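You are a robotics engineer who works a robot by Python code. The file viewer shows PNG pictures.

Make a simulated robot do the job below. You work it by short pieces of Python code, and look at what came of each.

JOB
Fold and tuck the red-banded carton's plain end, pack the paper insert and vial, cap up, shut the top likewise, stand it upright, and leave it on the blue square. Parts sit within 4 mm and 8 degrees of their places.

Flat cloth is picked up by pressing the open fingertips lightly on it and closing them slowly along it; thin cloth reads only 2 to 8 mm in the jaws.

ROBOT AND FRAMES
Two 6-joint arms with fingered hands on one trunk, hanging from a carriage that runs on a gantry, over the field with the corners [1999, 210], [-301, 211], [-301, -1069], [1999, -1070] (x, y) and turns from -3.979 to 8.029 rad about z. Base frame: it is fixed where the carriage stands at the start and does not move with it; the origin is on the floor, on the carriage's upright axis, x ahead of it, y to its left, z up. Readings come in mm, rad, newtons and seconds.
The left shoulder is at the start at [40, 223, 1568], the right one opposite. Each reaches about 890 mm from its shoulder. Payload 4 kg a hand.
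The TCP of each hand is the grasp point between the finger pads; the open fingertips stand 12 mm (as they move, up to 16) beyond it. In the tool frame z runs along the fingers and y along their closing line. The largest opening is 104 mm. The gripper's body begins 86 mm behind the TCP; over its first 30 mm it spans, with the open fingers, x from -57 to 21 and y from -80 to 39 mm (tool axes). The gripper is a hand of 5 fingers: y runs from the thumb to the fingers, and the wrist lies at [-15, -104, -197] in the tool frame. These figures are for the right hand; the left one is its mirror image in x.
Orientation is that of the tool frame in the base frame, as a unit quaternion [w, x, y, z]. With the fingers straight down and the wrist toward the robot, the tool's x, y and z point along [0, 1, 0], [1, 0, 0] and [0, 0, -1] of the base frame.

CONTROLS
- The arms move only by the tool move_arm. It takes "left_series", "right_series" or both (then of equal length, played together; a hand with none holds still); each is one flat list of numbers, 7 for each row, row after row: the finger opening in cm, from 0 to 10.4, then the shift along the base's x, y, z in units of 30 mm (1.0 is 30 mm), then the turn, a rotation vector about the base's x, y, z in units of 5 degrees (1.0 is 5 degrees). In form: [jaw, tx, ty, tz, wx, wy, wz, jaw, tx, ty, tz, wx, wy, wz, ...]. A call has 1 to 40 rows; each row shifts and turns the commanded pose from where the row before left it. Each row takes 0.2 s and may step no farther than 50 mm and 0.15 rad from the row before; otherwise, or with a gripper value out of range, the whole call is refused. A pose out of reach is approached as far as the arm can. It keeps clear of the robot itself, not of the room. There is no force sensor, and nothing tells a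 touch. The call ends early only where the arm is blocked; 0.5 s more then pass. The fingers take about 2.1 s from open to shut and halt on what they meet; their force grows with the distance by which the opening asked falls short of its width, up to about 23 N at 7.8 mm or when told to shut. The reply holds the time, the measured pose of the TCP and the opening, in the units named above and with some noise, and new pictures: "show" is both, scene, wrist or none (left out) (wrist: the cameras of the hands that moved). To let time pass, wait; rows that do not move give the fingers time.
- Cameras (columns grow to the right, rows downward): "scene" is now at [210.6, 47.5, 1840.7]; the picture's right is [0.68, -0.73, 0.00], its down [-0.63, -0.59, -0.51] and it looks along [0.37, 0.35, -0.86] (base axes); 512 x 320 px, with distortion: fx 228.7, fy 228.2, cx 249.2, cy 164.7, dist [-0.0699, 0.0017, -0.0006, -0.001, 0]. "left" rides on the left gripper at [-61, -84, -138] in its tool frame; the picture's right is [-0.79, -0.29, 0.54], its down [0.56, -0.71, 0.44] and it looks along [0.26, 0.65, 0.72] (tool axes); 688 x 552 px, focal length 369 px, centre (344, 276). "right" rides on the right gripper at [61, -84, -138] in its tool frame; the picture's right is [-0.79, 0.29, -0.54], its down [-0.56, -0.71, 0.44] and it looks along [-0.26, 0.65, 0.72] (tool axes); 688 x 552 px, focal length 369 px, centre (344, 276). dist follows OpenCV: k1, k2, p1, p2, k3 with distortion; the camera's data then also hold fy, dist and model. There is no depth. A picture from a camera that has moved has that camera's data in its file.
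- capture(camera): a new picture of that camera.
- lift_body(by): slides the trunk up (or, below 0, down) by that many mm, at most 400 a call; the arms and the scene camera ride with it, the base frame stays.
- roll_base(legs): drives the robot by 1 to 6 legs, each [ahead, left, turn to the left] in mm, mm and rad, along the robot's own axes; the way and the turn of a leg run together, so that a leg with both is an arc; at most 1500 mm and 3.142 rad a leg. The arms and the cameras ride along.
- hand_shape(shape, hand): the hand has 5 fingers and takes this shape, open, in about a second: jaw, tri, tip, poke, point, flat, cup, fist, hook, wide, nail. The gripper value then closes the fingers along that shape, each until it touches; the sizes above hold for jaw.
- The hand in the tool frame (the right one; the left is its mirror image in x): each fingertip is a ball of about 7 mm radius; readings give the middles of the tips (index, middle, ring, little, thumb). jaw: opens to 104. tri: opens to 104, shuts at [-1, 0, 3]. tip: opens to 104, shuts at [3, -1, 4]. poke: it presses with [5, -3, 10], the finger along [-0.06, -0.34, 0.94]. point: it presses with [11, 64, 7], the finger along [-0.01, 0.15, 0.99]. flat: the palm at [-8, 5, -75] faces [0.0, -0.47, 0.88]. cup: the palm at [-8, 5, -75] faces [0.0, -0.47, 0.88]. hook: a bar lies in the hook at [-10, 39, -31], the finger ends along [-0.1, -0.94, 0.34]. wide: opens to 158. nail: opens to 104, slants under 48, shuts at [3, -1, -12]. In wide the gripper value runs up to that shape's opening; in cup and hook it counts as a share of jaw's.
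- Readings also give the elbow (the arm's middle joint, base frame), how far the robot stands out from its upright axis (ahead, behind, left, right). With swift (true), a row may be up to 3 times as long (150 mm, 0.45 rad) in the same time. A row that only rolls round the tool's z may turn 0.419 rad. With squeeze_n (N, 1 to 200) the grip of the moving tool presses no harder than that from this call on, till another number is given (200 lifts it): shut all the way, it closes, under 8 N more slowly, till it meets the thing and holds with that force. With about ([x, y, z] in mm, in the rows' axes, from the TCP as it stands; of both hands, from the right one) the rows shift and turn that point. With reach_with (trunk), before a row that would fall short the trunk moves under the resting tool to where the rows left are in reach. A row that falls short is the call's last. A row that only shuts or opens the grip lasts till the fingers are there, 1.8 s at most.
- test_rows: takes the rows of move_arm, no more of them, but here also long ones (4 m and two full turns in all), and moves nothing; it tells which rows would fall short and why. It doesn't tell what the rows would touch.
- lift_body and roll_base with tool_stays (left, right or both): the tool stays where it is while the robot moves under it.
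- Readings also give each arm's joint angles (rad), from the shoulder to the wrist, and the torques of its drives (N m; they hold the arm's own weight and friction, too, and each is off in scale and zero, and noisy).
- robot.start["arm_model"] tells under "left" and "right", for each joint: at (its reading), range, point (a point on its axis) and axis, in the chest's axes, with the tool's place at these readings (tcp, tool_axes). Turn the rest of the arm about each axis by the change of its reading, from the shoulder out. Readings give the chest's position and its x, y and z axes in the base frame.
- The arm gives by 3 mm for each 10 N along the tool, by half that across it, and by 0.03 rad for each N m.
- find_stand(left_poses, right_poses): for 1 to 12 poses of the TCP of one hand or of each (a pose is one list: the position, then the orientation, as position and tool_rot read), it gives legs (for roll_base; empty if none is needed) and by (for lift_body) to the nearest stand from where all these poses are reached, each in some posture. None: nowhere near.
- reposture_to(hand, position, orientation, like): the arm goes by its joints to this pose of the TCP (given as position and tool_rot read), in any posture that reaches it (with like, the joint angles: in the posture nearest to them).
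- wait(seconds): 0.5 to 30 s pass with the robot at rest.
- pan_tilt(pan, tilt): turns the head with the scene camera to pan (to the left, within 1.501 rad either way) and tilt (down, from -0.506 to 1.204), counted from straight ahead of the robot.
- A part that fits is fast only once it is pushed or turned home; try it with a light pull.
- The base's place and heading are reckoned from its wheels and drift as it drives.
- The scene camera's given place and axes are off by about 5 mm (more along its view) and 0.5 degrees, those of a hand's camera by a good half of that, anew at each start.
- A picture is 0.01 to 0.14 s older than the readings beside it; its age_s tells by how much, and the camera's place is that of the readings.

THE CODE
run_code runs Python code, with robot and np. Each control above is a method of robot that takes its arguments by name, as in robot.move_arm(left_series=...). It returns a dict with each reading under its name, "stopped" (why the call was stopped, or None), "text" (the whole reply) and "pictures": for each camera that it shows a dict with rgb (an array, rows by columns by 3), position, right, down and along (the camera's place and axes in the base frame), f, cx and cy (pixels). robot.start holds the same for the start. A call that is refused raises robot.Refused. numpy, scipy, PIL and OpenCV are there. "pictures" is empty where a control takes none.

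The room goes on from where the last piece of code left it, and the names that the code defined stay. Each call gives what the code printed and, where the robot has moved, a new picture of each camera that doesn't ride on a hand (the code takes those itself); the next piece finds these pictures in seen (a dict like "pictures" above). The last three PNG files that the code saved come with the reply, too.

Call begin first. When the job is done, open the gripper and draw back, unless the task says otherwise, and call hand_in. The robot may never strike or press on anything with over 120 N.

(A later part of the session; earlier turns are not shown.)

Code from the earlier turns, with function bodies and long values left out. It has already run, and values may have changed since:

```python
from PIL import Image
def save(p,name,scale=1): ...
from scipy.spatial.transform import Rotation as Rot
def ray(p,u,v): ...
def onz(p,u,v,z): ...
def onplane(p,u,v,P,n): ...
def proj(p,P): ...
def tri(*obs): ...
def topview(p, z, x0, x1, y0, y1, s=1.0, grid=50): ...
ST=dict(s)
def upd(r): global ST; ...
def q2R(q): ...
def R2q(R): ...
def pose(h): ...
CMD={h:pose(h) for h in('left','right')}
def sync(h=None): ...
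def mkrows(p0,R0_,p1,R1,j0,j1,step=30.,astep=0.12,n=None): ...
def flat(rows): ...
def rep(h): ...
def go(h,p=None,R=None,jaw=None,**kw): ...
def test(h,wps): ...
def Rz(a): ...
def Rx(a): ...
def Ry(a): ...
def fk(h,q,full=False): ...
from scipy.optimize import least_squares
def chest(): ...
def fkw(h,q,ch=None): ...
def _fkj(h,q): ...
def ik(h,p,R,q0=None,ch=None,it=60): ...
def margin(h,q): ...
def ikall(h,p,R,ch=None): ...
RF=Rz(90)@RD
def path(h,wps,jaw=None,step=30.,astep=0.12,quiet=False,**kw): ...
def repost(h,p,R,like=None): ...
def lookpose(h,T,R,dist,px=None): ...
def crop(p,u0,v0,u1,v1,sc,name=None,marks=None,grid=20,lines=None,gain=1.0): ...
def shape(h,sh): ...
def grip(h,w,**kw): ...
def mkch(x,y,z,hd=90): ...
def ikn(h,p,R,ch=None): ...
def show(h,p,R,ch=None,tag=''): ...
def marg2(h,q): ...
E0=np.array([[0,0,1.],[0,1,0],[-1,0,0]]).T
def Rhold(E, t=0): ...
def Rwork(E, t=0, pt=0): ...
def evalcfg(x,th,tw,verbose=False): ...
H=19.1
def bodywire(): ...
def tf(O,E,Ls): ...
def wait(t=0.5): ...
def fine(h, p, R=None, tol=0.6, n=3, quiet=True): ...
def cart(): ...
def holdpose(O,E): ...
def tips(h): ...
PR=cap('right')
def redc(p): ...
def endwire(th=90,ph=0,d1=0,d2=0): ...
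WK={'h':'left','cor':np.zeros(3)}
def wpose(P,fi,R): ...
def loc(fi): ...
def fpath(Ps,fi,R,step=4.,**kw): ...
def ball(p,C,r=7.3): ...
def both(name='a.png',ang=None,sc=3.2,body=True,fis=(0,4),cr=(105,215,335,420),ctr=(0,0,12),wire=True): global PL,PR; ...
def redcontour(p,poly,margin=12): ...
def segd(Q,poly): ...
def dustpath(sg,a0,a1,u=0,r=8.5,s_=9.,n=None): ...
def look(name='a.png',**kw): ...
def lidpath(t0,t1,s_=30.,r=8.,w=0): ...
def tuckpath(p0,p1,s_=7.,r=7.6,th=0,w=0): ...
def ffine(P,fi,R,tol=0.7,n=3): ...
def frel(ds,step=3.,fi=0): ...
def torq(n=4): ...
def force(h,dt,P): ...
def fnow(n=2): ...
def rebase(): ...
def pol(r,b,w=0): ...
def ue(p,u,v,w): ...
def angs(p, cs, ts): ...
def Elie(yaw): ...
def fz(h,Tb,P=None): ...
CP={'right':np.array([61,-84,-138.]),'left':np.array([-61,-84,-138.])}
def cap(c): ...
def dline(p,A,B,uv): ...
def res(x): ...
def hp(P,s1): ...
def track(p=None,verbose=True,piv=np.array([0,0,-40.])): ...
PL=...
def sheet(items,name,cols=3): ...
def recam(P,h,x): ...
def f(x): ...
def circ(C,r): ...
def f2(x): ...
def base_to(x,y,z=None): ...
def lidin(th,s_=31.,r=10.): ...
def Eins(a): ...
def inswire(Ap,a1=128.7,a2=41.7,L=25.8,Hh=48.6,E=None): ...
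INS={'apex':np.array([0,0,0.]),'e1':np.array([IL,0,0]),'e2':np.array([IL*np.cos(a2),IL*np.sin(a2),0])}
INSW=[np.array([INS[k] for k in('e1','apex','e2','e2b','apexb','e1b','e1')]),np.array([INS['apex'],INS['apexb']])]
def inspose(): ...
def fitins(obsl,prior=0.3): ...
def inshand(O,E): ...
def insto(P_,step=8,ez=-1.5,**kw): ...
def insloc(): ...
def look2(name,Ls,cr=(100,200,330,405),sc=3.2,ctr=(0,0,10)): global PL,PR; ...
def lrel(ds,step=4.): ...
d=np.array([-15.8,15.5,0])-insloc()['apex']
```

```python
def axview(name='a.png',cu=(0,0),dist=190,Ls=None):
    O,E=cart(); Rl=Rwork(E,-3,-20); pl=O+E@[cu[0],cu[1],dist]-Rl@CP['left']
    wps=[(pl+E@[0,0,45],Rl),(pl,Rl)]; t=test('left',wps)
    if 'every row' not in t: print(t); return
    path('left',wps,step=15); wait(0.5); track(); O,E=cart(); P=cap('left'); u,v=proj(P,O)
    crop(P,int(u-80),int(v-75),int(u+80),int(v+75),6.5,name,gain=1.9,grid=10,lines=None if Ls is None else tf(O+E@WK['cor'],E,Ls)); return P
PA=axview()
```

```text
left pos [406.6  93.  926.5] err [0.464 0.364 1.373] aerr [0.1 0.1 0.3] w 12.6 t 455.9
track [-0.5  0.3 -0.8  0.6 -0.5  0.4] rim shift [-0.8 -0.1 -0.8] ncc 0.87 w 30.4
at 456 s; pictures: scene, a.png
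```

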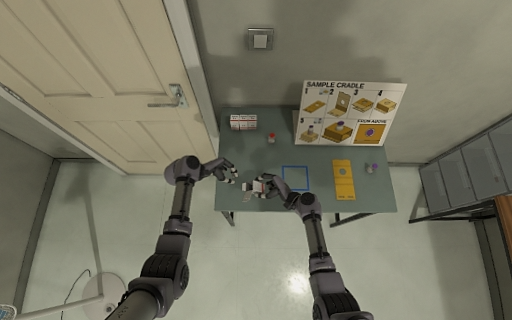

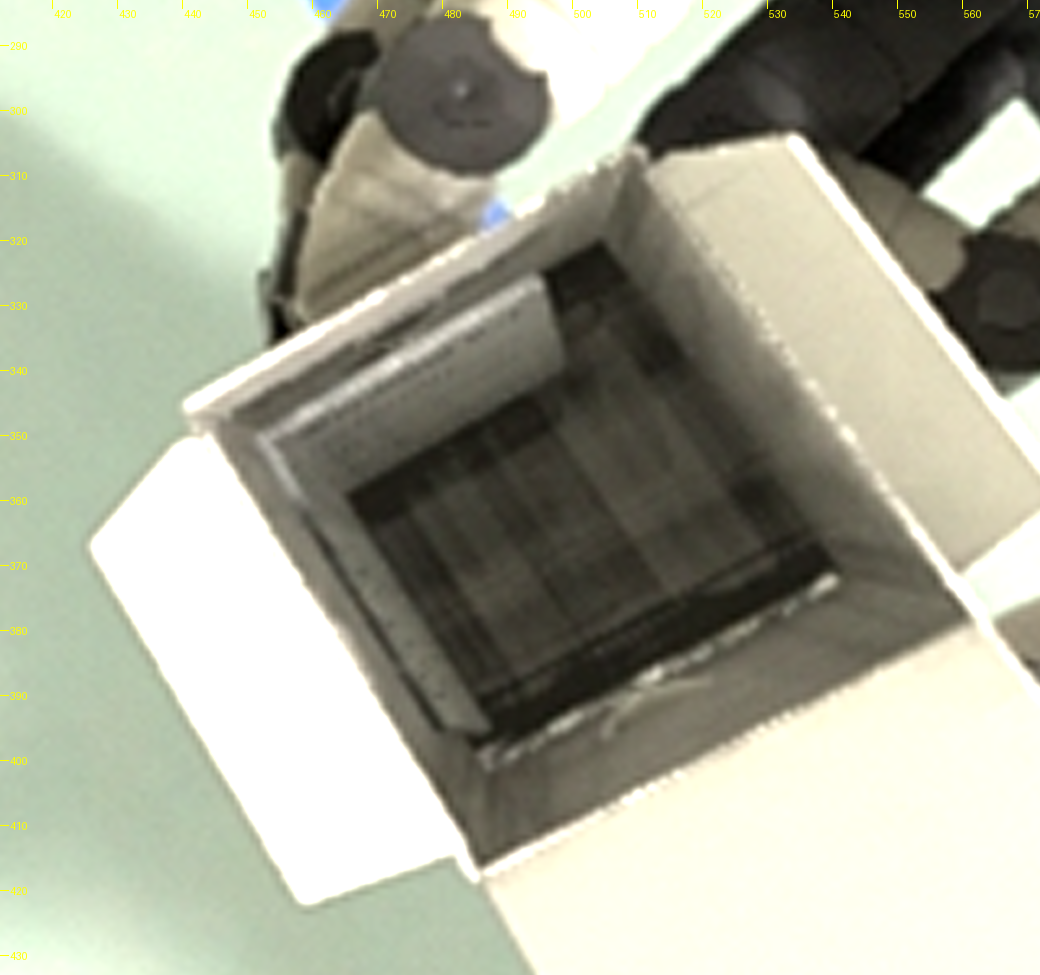

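```python
def fitrim(P,cs):
    O0,E=cart()
    pts=np.array([[-H,H,0],[H,H,0],[H,-H,0],[-H,-H,0.]])
    o=least_squares(lambda x:np.r_[(proj(P,O0+E@x+pts@E.T)-np.array(cs)).ravel(),x*0.05],np.zeros(3)); print('rim off',o.x.round(1),o.fun.round(1)); return O0+E@o.x,E
Oa,Ea=fitrim(PA,[(440,345.5),(509.5,305),(563.5,378),(485.5,418)])
def one(P,O,E,u,v,e): return (E.T@(onplane(P,u,v,O+E[:,2]*e,E[:,2])-O)).round(1)
for n,u,v,e in (('apex',451.5,350.5,-18),('e1',495,325,-18),('e2',479,395.5,-18),('apexb',465.5,359.5,-66.5),('e1b',499,340,-66.5),('e2b',487.5,396,-66.5),('floor corner +w+u',504.5,319.5,-68),('tuck tip',486.5,400,-57),('tuck tip',541,371.5,-57),('thumb bump',512,386.5,-42)):
    print(n,one(PA,Oa,Ea,u,v,e))
```

```text
rim off [ 1.5 -1.9 -0.9] [ 0.2  0.  -0.2 -0.3 -0.3 -0.2  0.3  0.5  0.1 -0.1 -0. ]
apex [-17.1  15.5 -18. ]
e1 [  9.1  15.6 -18. ]
e2 [-17.6 -10.3 -18. ]
apexb [-16.5   9.4 -66.5]
e1b [  7.9   9.6 -66.5]
e2b [-17.3 -15.7 -66.5]
floor corner +w+u [ 18.1  18.8 -68. ]
tuck tip [-18.5 -16.7 -57. ]
tuck tip [ 17.  -17.1 -57. ]
thumb bump [ -1.5 -15.7 -42. ]
at 456 s; pictures: none, as the robot has not moved
```

```python
O,E=cart()
wl=[(CMD['left'][0]+E@[0,0,60],None),([230,-30,1020],Rz(-30)@RF)]; print(test('left',wl)); path('left',wl,step=20)
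def Eori(yaw,roll,rx): return Rz(yaw)@Ry(roll)@Rx(rx)@E0
for yaw,roll,rx in ((-30,35,-35),(-60,20,-55),(-70,15,-70),(-50,15,-70)):
    E=Eori(yaw,roll,rx); p,R=holdpose(np.array([600,60,950.]),E); show('right',p,R,tag=str((yaw,roll,rx,(-E[2]).round(2))))
```

```text
every row is in reach
left fingertips at the last pose, as now bent (base frame): [[243.0, -21.0, 1016.0], [229.0, -12.0, 1016.0], [204.0, -23.0, 1076.0], [189.0, -17.0, 1082.0], [223.0, -42.0, 1017.0]]
left pos [ 229.8  -29.4 1020. ] err [-0.2  0.6  0. ] aerr [ 0.4 -0.2 -0.1] w 12.6 t 459.7
(-30, 35, -35, array([-0.67,  0.47, -0.57])) right [ 0.    0.1   0.    1.48  0.8  -1.1   0.45] err 0.0 m 0.50
(-60, 20, -55, array([-0.54,  0.77, -0.34])) right [-0.03  0.02  0.    1.59  0.56 -1.28  1.06] err 0.0 m 0.42
(-70, 15, -70, array([-0.33,  0.91, -0.26])) right [ 0.    0.09  0.    1.52  0.78 -1.35  1.22] err 0.0 m 0.49
(-50, 15, -70, array([-0.33,  0.91, -0.26])) right [ 0.22  0.11  0.    1.25  0.81 -1.56  0.89] err 0.0 m 0.45
at 460 s; pictures: scene
```

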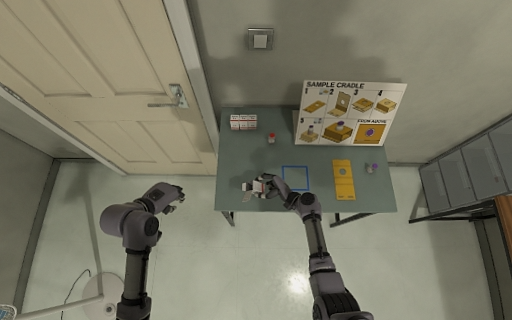

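```python
pw,Rw=CMD['right'][0].copy(),CMD['right'][1].copy()
w1=holdpose(np.array([570,55,960.]),Eori(-30,35,-35)); w2=holdpose(np.array([600,60,965.]),Eori(-60,15,-65))
print(test('right',[w1,w2,w1,(pw,Rw)]))
path('right',[w1,w2],step=20,astep=0.1); wait(1.5)
path('right',[w1,(pw,Rw)],step=15,astep=0.07); wait(0.5)
PA=axview()
```

```text
every row is in reach
right fingertips at the last pose, as now bent (base frame): [[490.0, 85.0, 913.0], [499.0, 85.0, 898.0], [567.0, 59.0, 919.0], [580.0, 57.0, 908.0], [495.0, 36.0, 907.0]]
right pos [620.7  27.3 953.4] err [-1.267  0.145 -0.519] aerr [-0.1  0.   0.1] w 30.8 t 462.8
right pos [497.1  61.2 907.9] err [-1.064 -1.617 -0.81 ] aerr [ 0.2  0.  -0.1] w 30.8 t 468.3
left pos [407.2  93.1 922.8] err [ 1.063  2.235 -2.302] aerr [ 0.2 -0.2  0.1] w 12.6 t 472.7
track [-0.5  0.4 -0.6  0.4 -0.5  1. ] rim shift [-0.8  0.1 -0.6] ncc 0.88 w 30.8
at 473 s; pictures: scene, a.png
```

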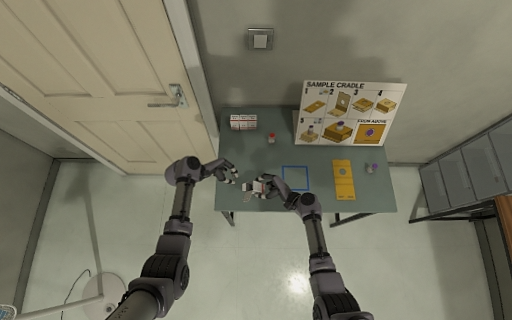

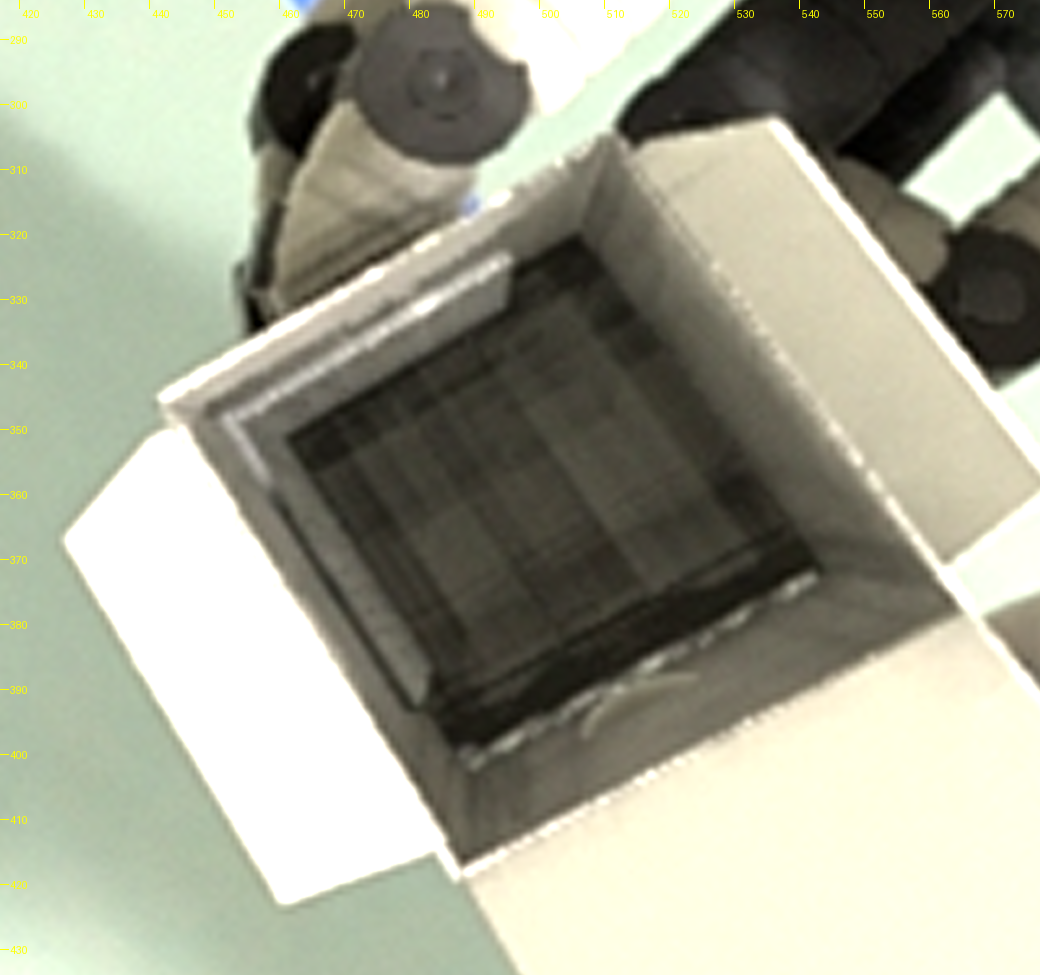

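```python
O,E=cart()
wl=[(CMD['left'][0]+E@[0,0,60],None),([230,-30,1020],Rz(-40)@RF)]; print(test('left',wl)); path('left',wl,step=20)
pr=CMD['right'][0]+[170,-130,80]; print(test('right',[(pr,None)])); go('right',pr,step=15)
grip('left',4.5)
base_to(790,-175,1520); r=upd(robot.pan_tilt(pan=0.8,tilt=1.2))
Ev=Rz(-45)@np.array([[1,0,0],[0,1,0],[0,0,1.]]); Rv=Rwork(Ev,-12); Cv=np.array([569.6,321.7,854.8])
print(Rv)
p1=Cv+[-25,-5,50]; print(test('left',[(p1+[0,0,60],Rv),(p1,Rv),(Cv,Rv)]))
path('left',[(p1+[0,0,60],Rv),(p1,Rv)],step=15); wait(0.5)
def vialwire(C,E=np.eye(3)):
    c=lambda r,e:np.array([C+E@[r*np.cos(t),r*np.sin(t),e] for t in np.linspace(0,2*np.pi,33)])
    return [c(11.3,0),c(11.3,-4),c(14.8,-21),c(14.8,-57)]
P=cap('left'); u,v=proj(P,Cv-[0,0,25]); crop(P,int(u-70),int(v-70),int(u+70),int(v+70),6,'a.png',grid=10,lines=vialwire(Cv),gain=1.2)
```

```text
every row is in reach
left fingertips at the last pose, as now bent (base frame): [[244.0, -23.0, 1015.0], [231.0, -12.0, 1015.0], [205.0, -18.0, 1075.0], [191.0, -10.0, 1081.0], [220.0, -41.0, 1016.0]]
left pos [ 232.1  -28.1 1021. ] err [2.1 1.9 1. ] aerr [ 0.5 -0.3  0.1] w 12.6 t 476.5
every row is in reach
right fingertips at the last pose, as now bent (base frame): [[660.0, -46.0, 993.0], [669.0, -45.0, 978.0], [737.0, -72.0, 999.0], [750.0, -74.0, 988.0], [665.0, -95.0, 986.0]]
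right pos [665.2 -67.  986.6] err [-2.964  0.183 -2.11 ] aerr [ 0.1 -0.1 -0.3] w 30.8 t 480.2
[788.7, -172.2, 1.609] [791.2, -173.7, 1519.8] R [965.3 159.9 996.7] L [ 531.6  191.9 1030.3]
[[-0.692  0.707  0.147]
 [ 0.692  0.707 -0.147]
 [-0.208  0.    -0.978]]
every row is in reach
left fingertips at the last pose, as now bent (base frame): [[596.0, 337.0, 852.0], [583.0, 349.0, 849.0], [538.0, 343.0, 904.0], [523.0, 353.0, 907.0], [548.0, 300.0, 852.0]]
left pos [541.1 314.8 904.8] err [-3.5 -1.9  0. ] aerr [ 0.2 -0.  -0.2] w 41.4 t 490.7
at 491 s; pictures: scene, a.png
```

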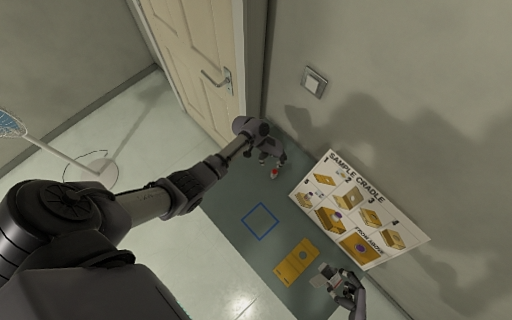

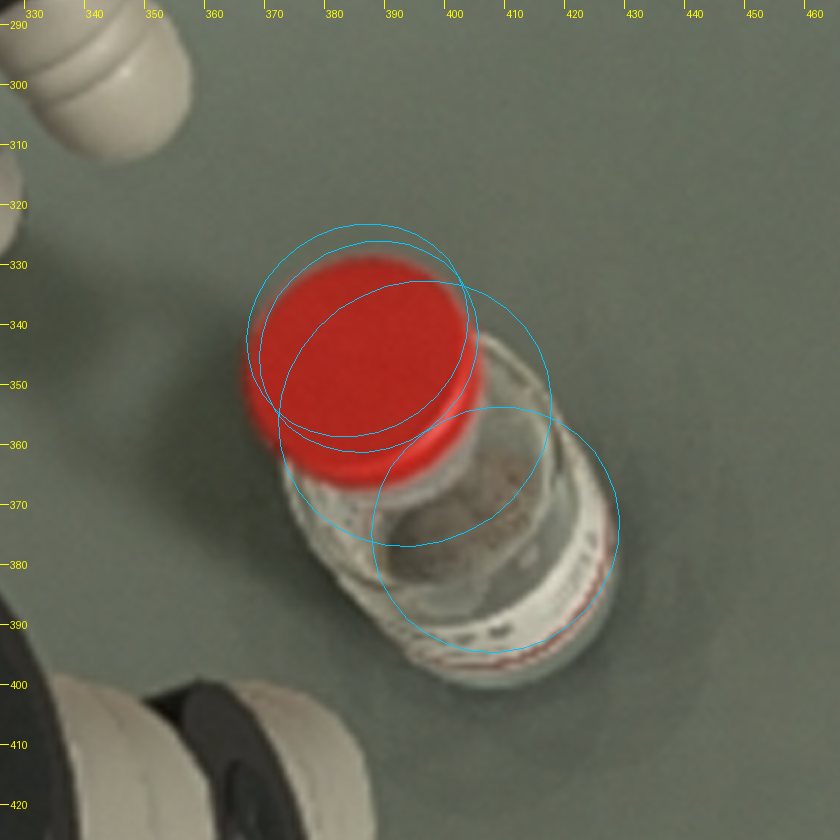

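```python
u0,v0=proj(P,Cv); Cv=onz(P,u0-0.1,v0+5.3,854.8); print(Cv)
Pv=Cv+Ev@[-0.8,1.2,-6]-Rv@[0,0,3.5]
go('left',Pv+[0,0,25],Rv,step=8); wait(0.5); fine('left',Pv+[0,0,25])
go('left',CMD['left'][0]+[0,0,-25],step=4); wait(0.5); fine('left',Pv,tol=1.2,n=2)
print([(Ev.T@(t-Cv)).round(1) for t in tips('left')[[0,1,4]]])
P=cap('left'); crop(P,270,270,440,440,5.5,'a.png',grid=10,lines=vialwire(Cv),gain=1.2)
```

```text
[566.482 320.453 854.8  ]
left pos [565.1 322.5 878.3] err [-1.15   0.118  1.076] aerr [ 0.2 -0.  -0.2] w 41.4 t 492.5
left fine err [-0.35  -0.382  0.176]
left pos [566.3 322.6 852.6] err [-1.1    0.137  1.453] aerr [ 0.2 -0.  -0.2] w 41.4 t 495.3
left fine err [-0.05   0.218  0.376]
[array([ 6.9, 31.4, -4.2]), array([-11.2,  30.3,  -8.4]), array([ -0.3, -28.5,  -5.3])]
at 496 s; pictures: scene, a.png
```

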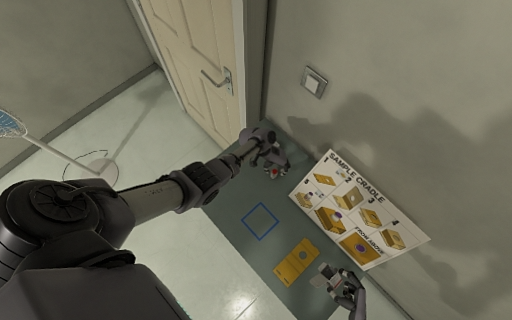

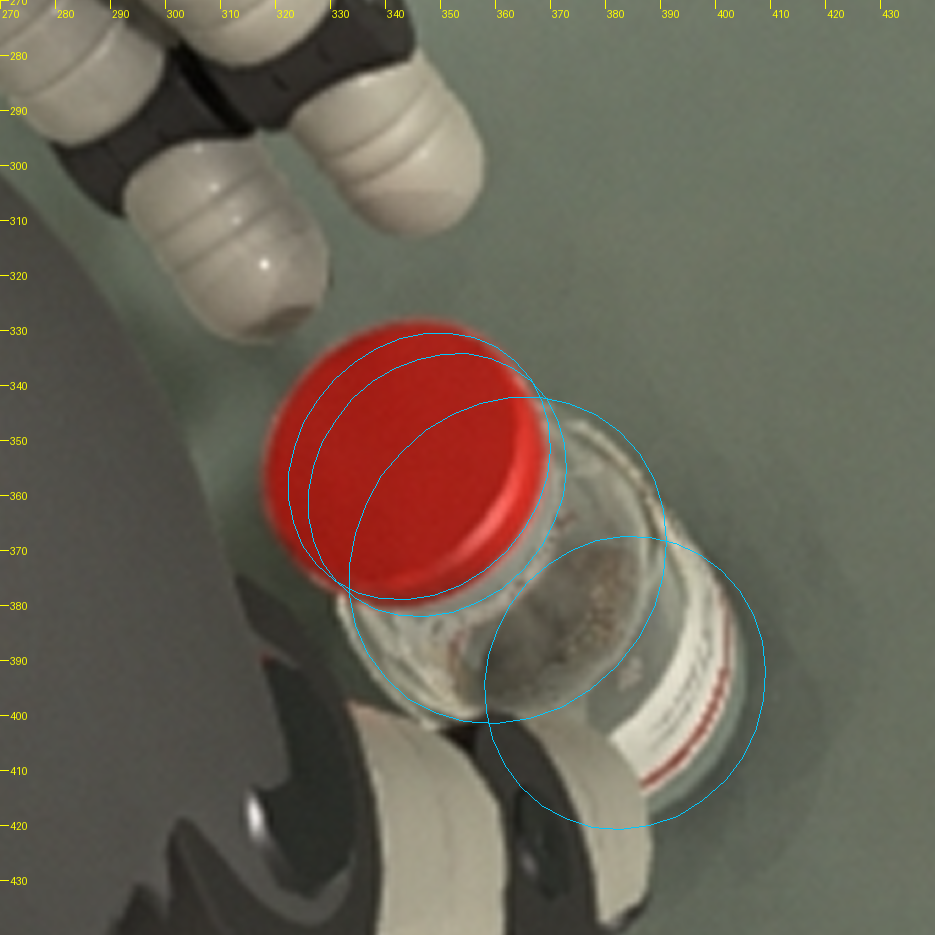

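```python
grip('left',3.0,squeeze_n=7); grip('left',0.8,squeeze_n=7); wait(0.8); print(ST['left_gripper_width'],[(Ev.T@(t-Cv)).round(1) for t in tips('left')[[0,1,4]]])
P=cap('left'); crop(P,270,270,440,440,4.5,'a.png',grid=10,lines=vialwire(Cv),gain=1.2)
p,R=pose('left'); VH={'O':R.T@(Cv-p),'E':R.T@Ev}
def vpose(): p,R=pose('left'); return p+R@VH['O'],R@VH['E']
go('left',CMD['left'][0]+[0,0,16],step=4); wait(1.0); print(ST['left_gripper_width'])
P=cap('left'); crop(P,270,270,440,440,4.5,'b.png',grid=10,lines=vialwire(*vpose()),gain=1.2)
```

```text
14.3 [array([ 4.9, 14.9, -4.7]), array([-10.4,  14.1,  -6.7]), array([ -1.4, -13.2,  -4.7])]
left pos [564.9 322.9 864.8] err [-2.5    0.437 -2.347] aerr [ 0.2  0.1 -0.2] w 14.3 t 500.4
14.0
at 501 s; pictures: scene, a.png, b.png
```

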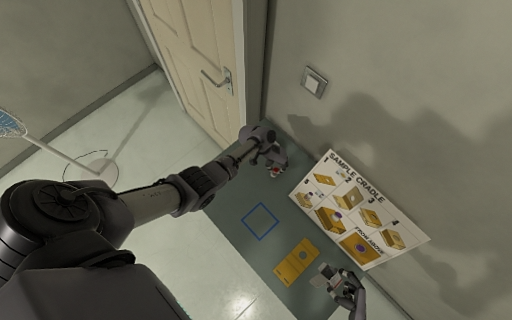

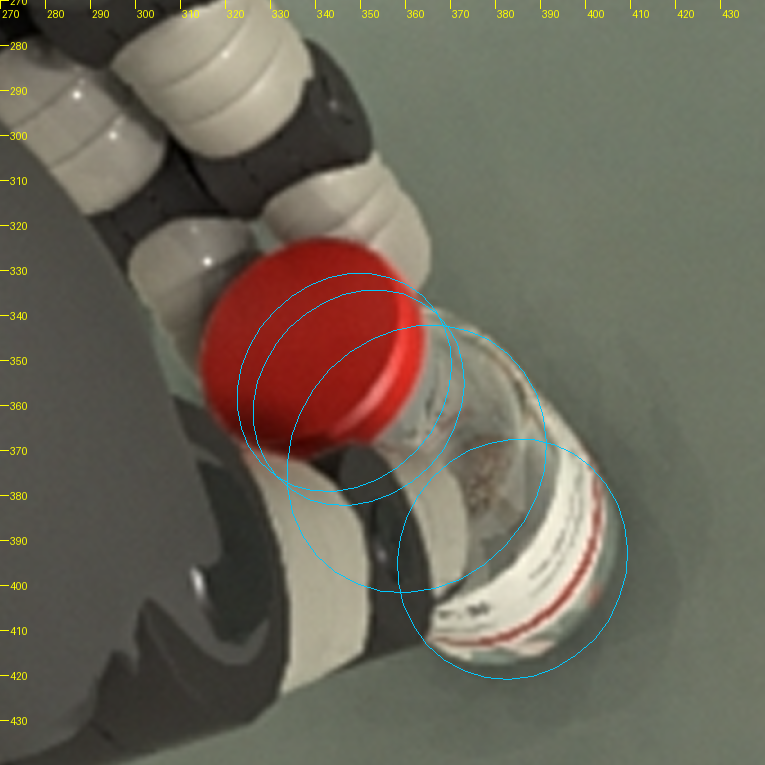

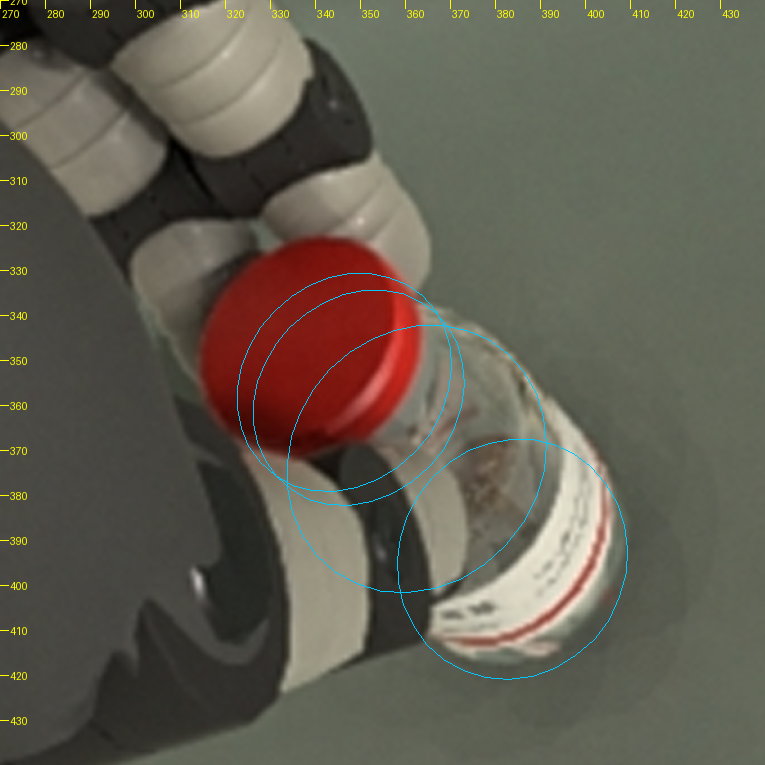

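```python
go('left',CMD['left'][0]+[0,0,90],step=12)
wl=[([560,200,1020],Rv)]; print(test('left',wl)); path('left',wl,step=15)
base_to(492,-400,1510); r=upd(robot.pan_tilt(pan=0,tilt=1.2))
Ew=Ry(48)@Rx(-3)@E0; Ow=np.array([ST['chest position'][0]-26,ST['chest position'][1]+460,938.]); p,R=holdpose(Ow,Ew); show('right',p,R)
def vhand(O,E): R=E@VH['E'].T; return O-R@VH['O'],R
for e_ in (90,14): show('left',*vhand(Ow+Ew@[0,0,e_],Ew))
wps=[([640,p[1]-20,p[2]+30],R),(p,R)]
print(test('right',wps)); path('right',wps,step=15,astep=0.1); wait(0.5); track()
def vto(P_,step=8,**kw):
    O,E=cart(); p,R=vhand(O+E@(np.array(P_,float)+WK['cor']),E); return go('left',p,R,step=step,quiet=True,**kw)
vto([0,0,150],step=15,astep=0.06); vto([0,0,82]); wait(1)
look2('a.png',lambda:vialwire(*vpose()),cr=(60,160,290,365),ctr=(0,0,30)); print(ST['left_gripper_width'])
```

```text
left pos [566.6 321.2 956.4] err [-0.8   -1.263 -0.747] aerr [ 0.1  0.  -0. ] w 13.1 t 503.3
every row is in reach
left fingertips at the last pose, as now bent (base frame): [[574.0, 205.0, 1017.0], [562.0, 216.0, 1014.0], [527.0, 225.0, 1077.0], [513.0, 234.0, 1078.0], [549.0, 189.0, 1017.0]]
left pos [ 560.7  200.8 1018.4] err [ 0.7  0.8 -1.6] aerr [ 0.3  0.1 -0. ] w 13.1 t 505.8
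[494.2, -403.4, 1.595] [494.2, -403.7, 1512.2] R [672.5 -71.9 987.6] L [ 269.7  -26.2 1008.9]
 right [ 0.06 -0.11  0.    1.22  1.14 -0.79 -0.32] err 0.0 m 0.29
 left [-0.07 -0.06  0.    1.71  0.82 -0.98  0.1 ] err 0.0 m 0.34
 left [-0.03 -0.16  0.    1.48  0.82 -0.85 -0.07] err 0.0 m 0.24
every row is in reach
right fingertips at the last pose, as now bent (base frame): [[490.0, 80.0, 912.0], [498.0, 80.0, 898.0], [567.0, 56.0, 919.0], [581.0, 55.0, 908.0], [496.0, 32.0, 908.0]]
right pos [495.6  57.6 908.9] err [-1.607 -0.292  0.058] aerr [ 0.  -0.1  0.1] w 31.8 t 515.5
track [-0.2  0.6 -0.9  0.5 -0.5  1.2] rim shift [-0.6  0.2 -0.9] ncc 0.88 w 31.8
track [-0.5  0.6 -0.5 -0.2 -0.7  0.1] rim shift [-1.   0.7 -0.5] ncc 0.89 w 30.6
12.1
at 524 s; pictures: scene, a.png
```

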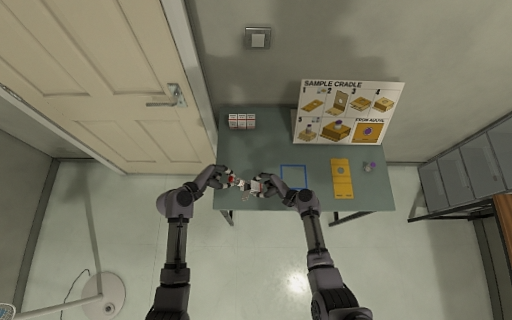

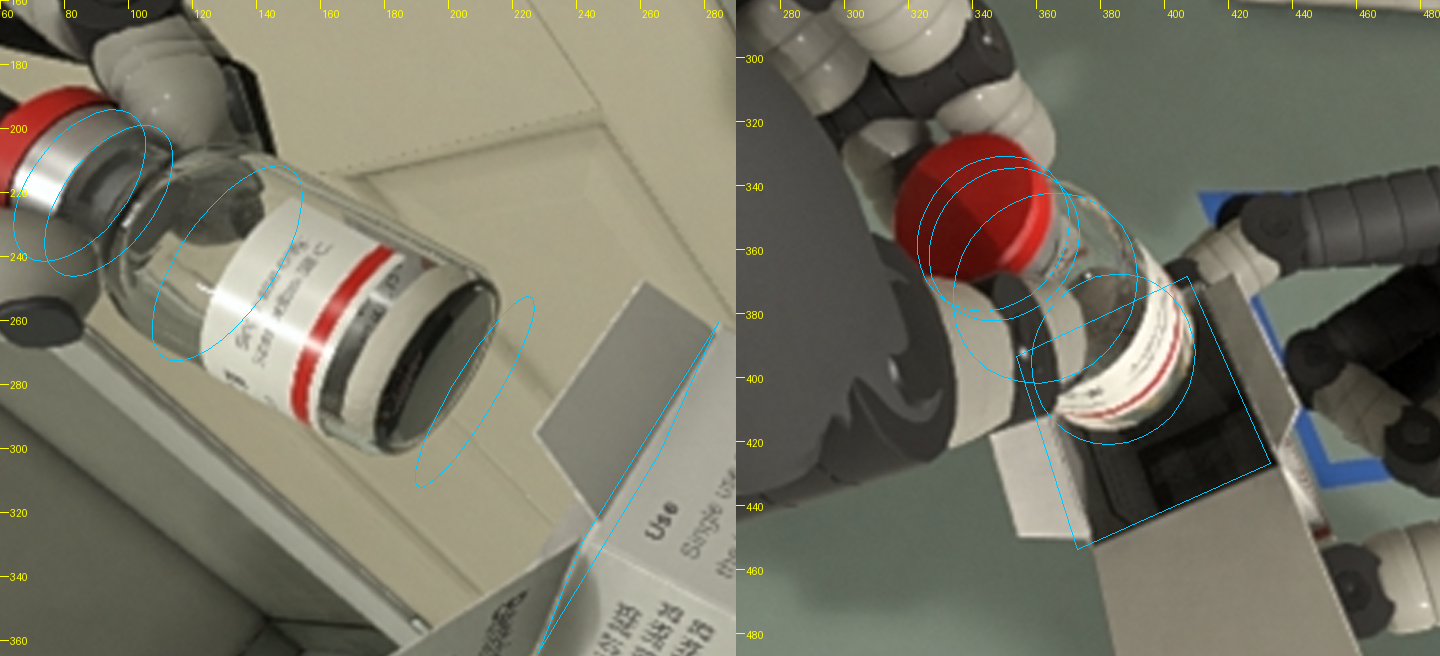

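```python
crop(PR,30,170,230,320,7,'a.png',grid=10); crop(PL,300,310,420,430,8,'b.png',grid=10)
```

```text
at 524 s; pictures: a.png, b.png
```

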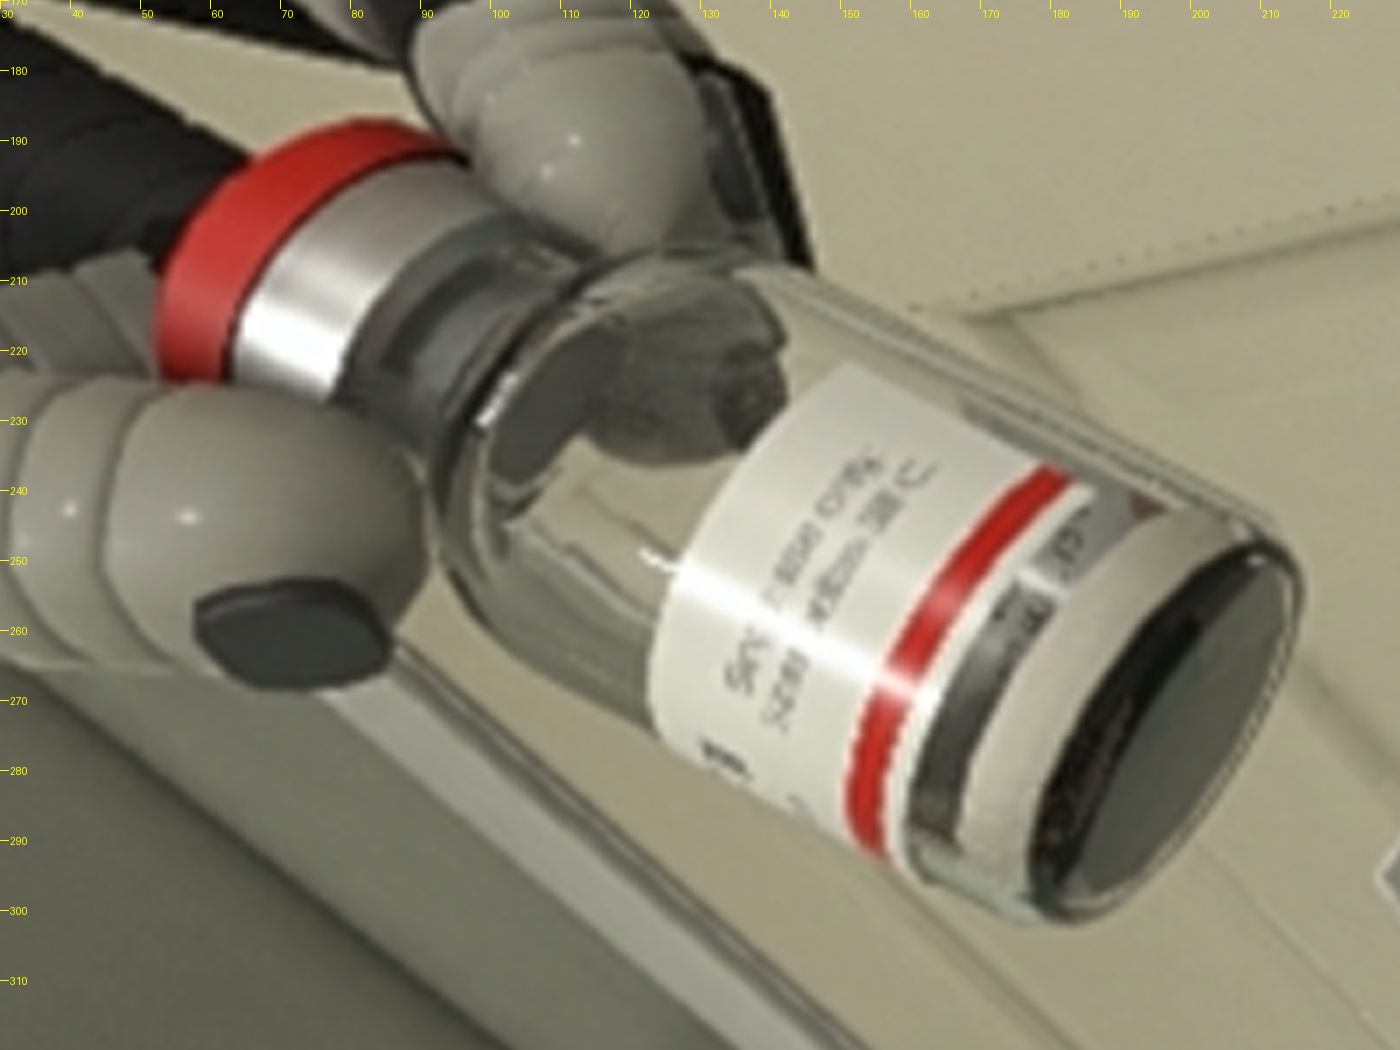

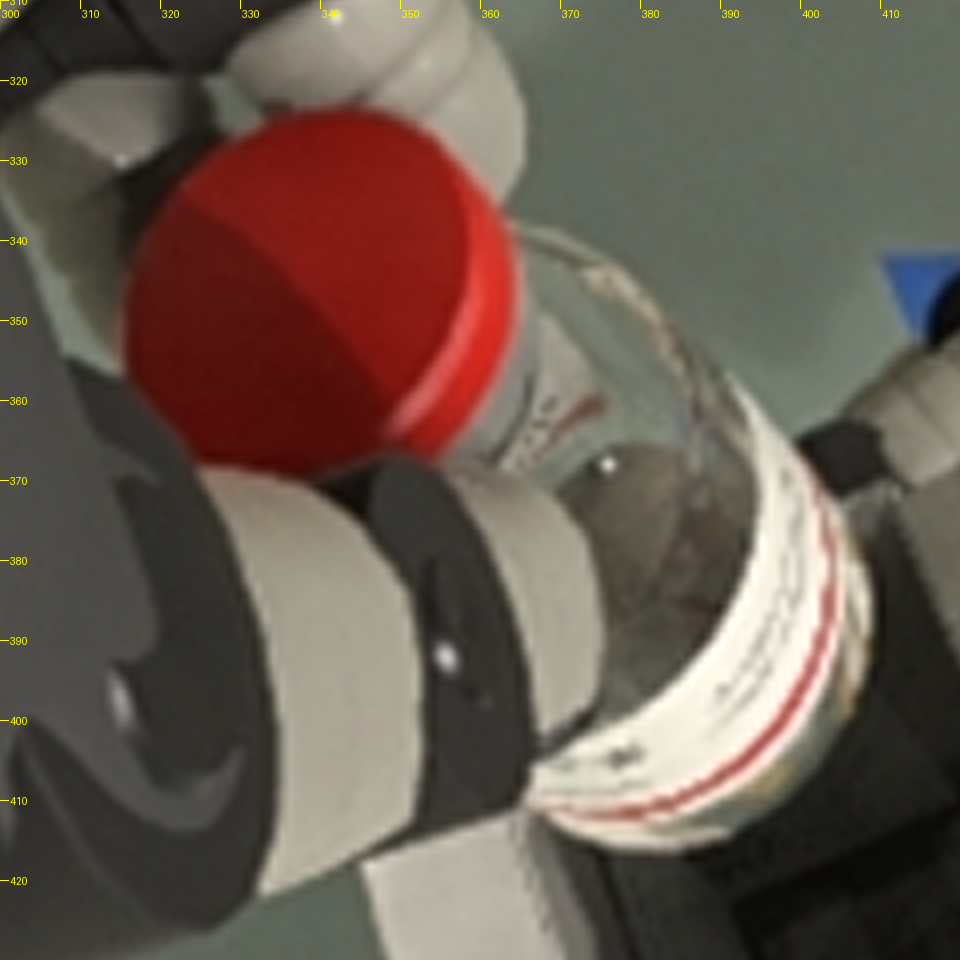

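```python
from scipy.spatial import ConvexHull
def ring(C,E,r,e,n=120): t=np.linspace(0,2*np.pi,n,endpoint=False); return C+np.c_[r*np.cos(t),r*np.sin(t),np.full(n,e)]@E.T
def hulld(P,X,Q):
    uv=proj(P,X); eq=ConvexHull(uv).equations; return (np.array(Q,float)@eq[:,:2].T+eq[:,2]).max(1)
RB=[(150,211.5),(180,227.3),(208,243),(216,254),(212.5,270),(204,286),(193,298.5),(183,302),(172,301),(150,289.7),(125,275.3),(110,267)]
RC=[(82,186.7),(68,191),(57,201),(52.3,215),(53,223)]
LB=[(385,351),(395,361),(404,371.5),(409,386),(406,400),(396,411.5),(383,416.5),(372,414.5)]
LC=[(342,323.2),(328,327.5),(318,340),(315.2,352),(320,363),(354,327.5),(363,337.5),(365,346),(361,359)]
O0,E0v=vpose(); Ec=cart()[1]
def mkv(x): return O0+E0v@x[:3],E0v@Rot.from_rotvec(np.radians([x[3],x[4],0])).as_matrix()
def f(x):
    C,E=mkv(x); rb,L,rc=x[5:8]
    body=np.r_[ring(C,E,rb,-21),ring(C,E,rb,-L+1.2),ring(C,E,rb-1.2,-L)]; cp=np.r_[ring(C,E,rc-0.3,0),ring(C,E,rc,-0.4),ring(C,E,rc,-3.6)]
    sh=-Ec@WK['cor']
    return np.r_[hulld(PR,body+sh,RB),hulld(PR,cp+sh,RC),hulld(PL,body,LB),hulld(PL,cp,LC)]
o=least_squares(f,[0,0,6,0,0,14.8,57,11.3],diff_step=1e-3,x_scale=1); print(o.x.round(2),o.fun.round(1))
C,E=mkv(o.x); p,R=pose('left'); VH['O']=R.T@(C-p); VH['E']=R.T@E; VR,VL=o.x[5],o.x[6]
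def vloc():
    O,E=cart(); C,Ev_=vpose(); return (E.T@(C-O)-WK['cor']).round(1),(E.T@(C-Ev_[:,2]*VL-O)-WK['cor']).round(1)
print(vloc(),[(E.T@(t-C)).round(1) for t in tips('left')[[0,1,4]]])
```

```text
[-0.72  1.68  6.83 -2.06 -2.45 14.35 59.5  10.94] [-0.1  0.2 -0.4 -0.9  0.4  1.   0.8 -1.2  0.7  1.  -0.1 -0.5 -0.5  0.1  0.8 -0.2 -0.5 -0.5  0.7  0.9  0.  -0.5 -0.7 -0.1  0.2 -0.1  0.7  0.3  0.4
 -0.9 -1.  -0.   0.7  0.7]
(array([ 2.8,  1.6, 88. ]), array([ 5.1,  0.3, 28.6])) [array([  5.2,  13.6, -11.3]), array([-10.4,  13. , -14.1]), array([  0.1, -14.9, -12.8])]
at 524 s; pictures: none, as the robot has not moved
```

```python
def vfine(tw,tu,e=None):
    for i in range(3):
        wait(0.5); a,b=vloc(); d=np.array([tw-b[0],tu-b[1],0 if e is None else e-b[2]])
        if np.linalg.norm(d[:2])<0.8 and abs(d[2])<2: break
        lrel([d],step=3)
    print('vial top/bottom',vloc())
vto([1,-1.8,VL+18],astep=0.04); vfine(1,-1.8)
lrel([[0,0,-14]]); vfine(1,-1.8)
look2('a.png',lambda:vialwire(*vpose()),cr=(100,180,330,385),ctr=(0,0,20))
T0,_=torq(2)
lrel([[0,0,-14]],step=3); a,b=fnow(); vfine(1,-1.8)
for i in range(2):
    lrel([[0,0,-7]],step=2.5); a,b=fnow(); print(vloc())
    if np.linalg.norm(b)>1.0: break
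look2('b.png',lambda:vialwire(*vpose()),cr=(100,180,330,385),ctr=(0,0,20))
```

```text
vial top/bottom (array([ 1.2, -1.8, 76.9]), array([ 1.2, -2.3, 17.4]))
at [-8.  13.1 50.4]
at [-10.8  10.7  49.3]
at [-7.9 11.8 48.9]
at [-9.3 11.5 48. ]
vial top/bottom (array([ 1.1, -1.4, 62.3]), array([ 1. , -1.9,  2.8]))
track [-0.3  0.6 -0.9  0.8 -0.6  0.5] rim shift [-0.8  0.  -1. ] ncc 0.88 w 31.4
at [-9.8 13.1 35.3]
F work [ 0.2  0.4 -0.8] F hold [-0.   0.1  0.1]
vial top/bottom (array([ 0.5,  0.2, 49.8]), array([ 0.6, -1.3, -9.7]))
at [-10.8  12.3  27.1]
F work [ 0.3  0.5 -1.1] F hold [0. 0. 0.]
(array([-0.4, -0.3, 41.8]), array([ -0.3,  -1.8, -17.6]))
at [-10.2  12.1  20.5]
F work [ 0.3  0.5 -1.1] F hold [ 0.2 -0.  -0. ]
(array([ 0.1, -0.7, 35. ]), array([  0.1,  -2.1, -24.5]))
track [-0.3  0.6 -0.9  0.6 -0.7  0.8] rim shift [-0.7  0.2 -0.9] ncc 0.88 w 31.7
at 539 s; pictures: scene, a.png, b.png
```

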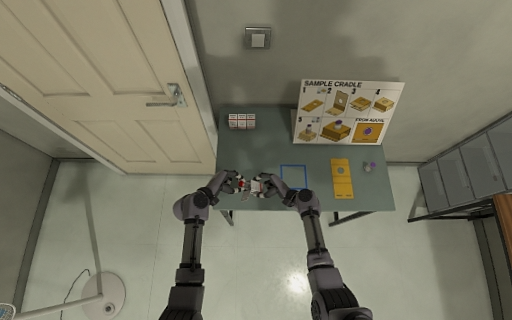

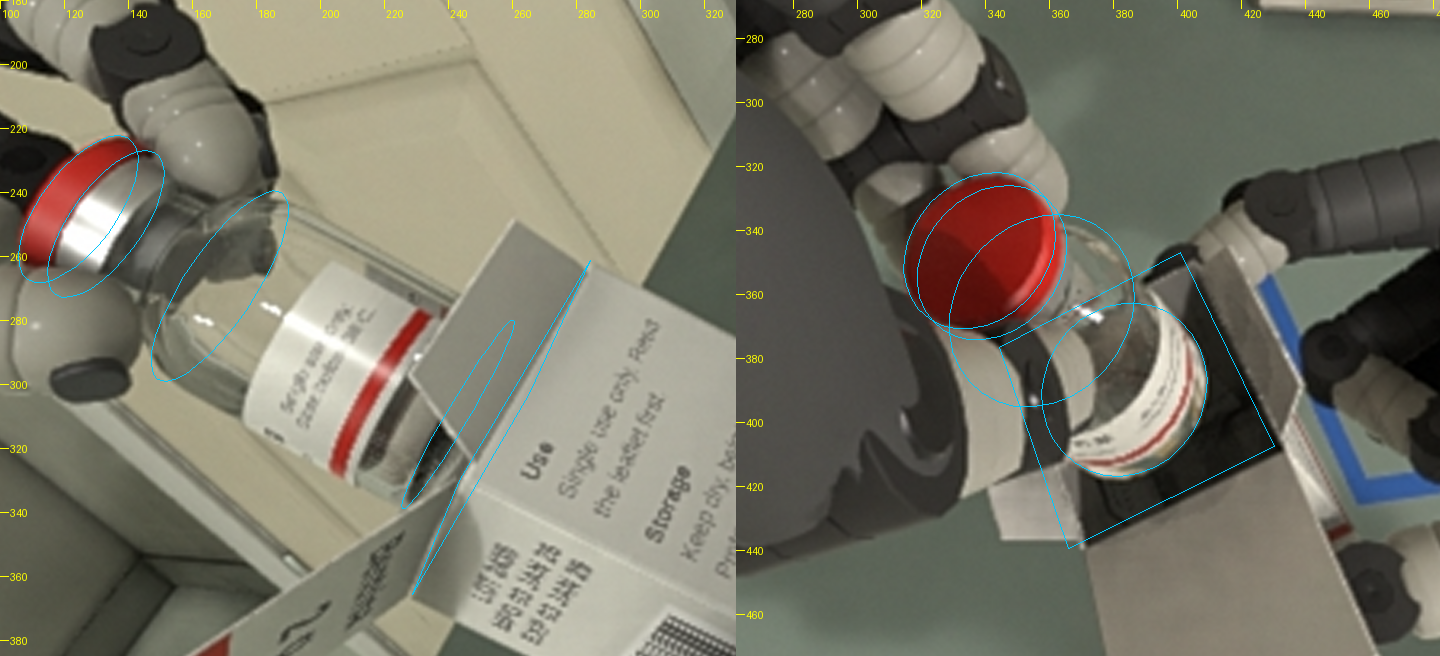

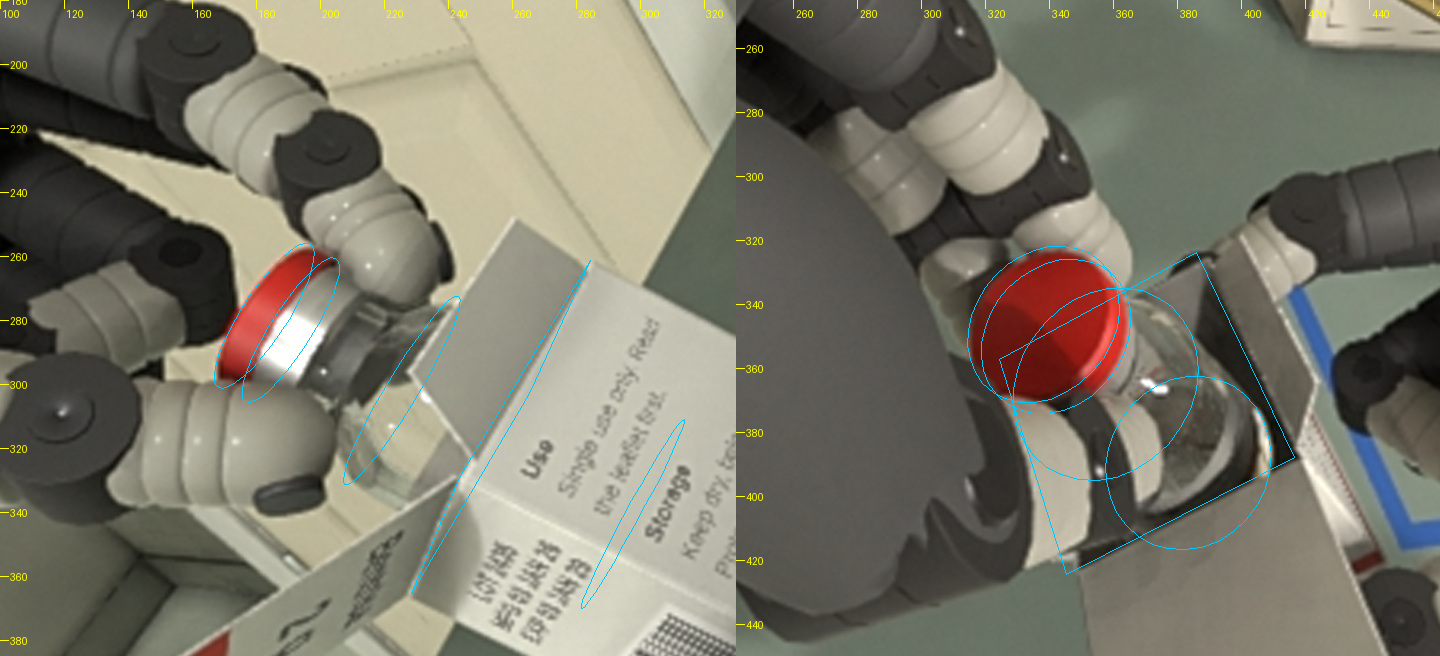

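```python
lrel([[-0.5,1.7,-5],[0,0,-6]],step=2.5); a,b=fnow(); print(vloc(),loc(0),loc(1),loc(4))
look2('a.png',lambda:vialwire(*vpose()),cr=(100,180,330,385),ctr=(0,0,10))
if np.linalg.norm(b)<1.0:
    grip('left',2.8); wait(1.0)
    look2('b.png',lambda:[],cr=(100,180,330,385),ctr=(0,0,10))
```

```text
at [-11.   13.1  11.1]
F work [ 0.5  1.1 -2.1] F hold [-0.1 -0.  -0. ]
(array([-0.6,  0.4, 25.6]), array([ -0.7,  -0.8, -33.9])) [ 4.69  13.689 13.982] [-10.876  13.181  11.197] [ -1.511 -14.513  13.377]
track [-0.3  0.6 -0.9  0.6 -0.8  0.8] rim shift [-0.9  0.2 -0.9] ncc 0.88 w 31.6
track [-0.3  0.6 -1.   0.9 -0.6  0.7] rim shift [-0.7 -0.  -1. ] ncc 0.88 w 31.6
at 545 s; pictures: scene, a.png, b.png
```

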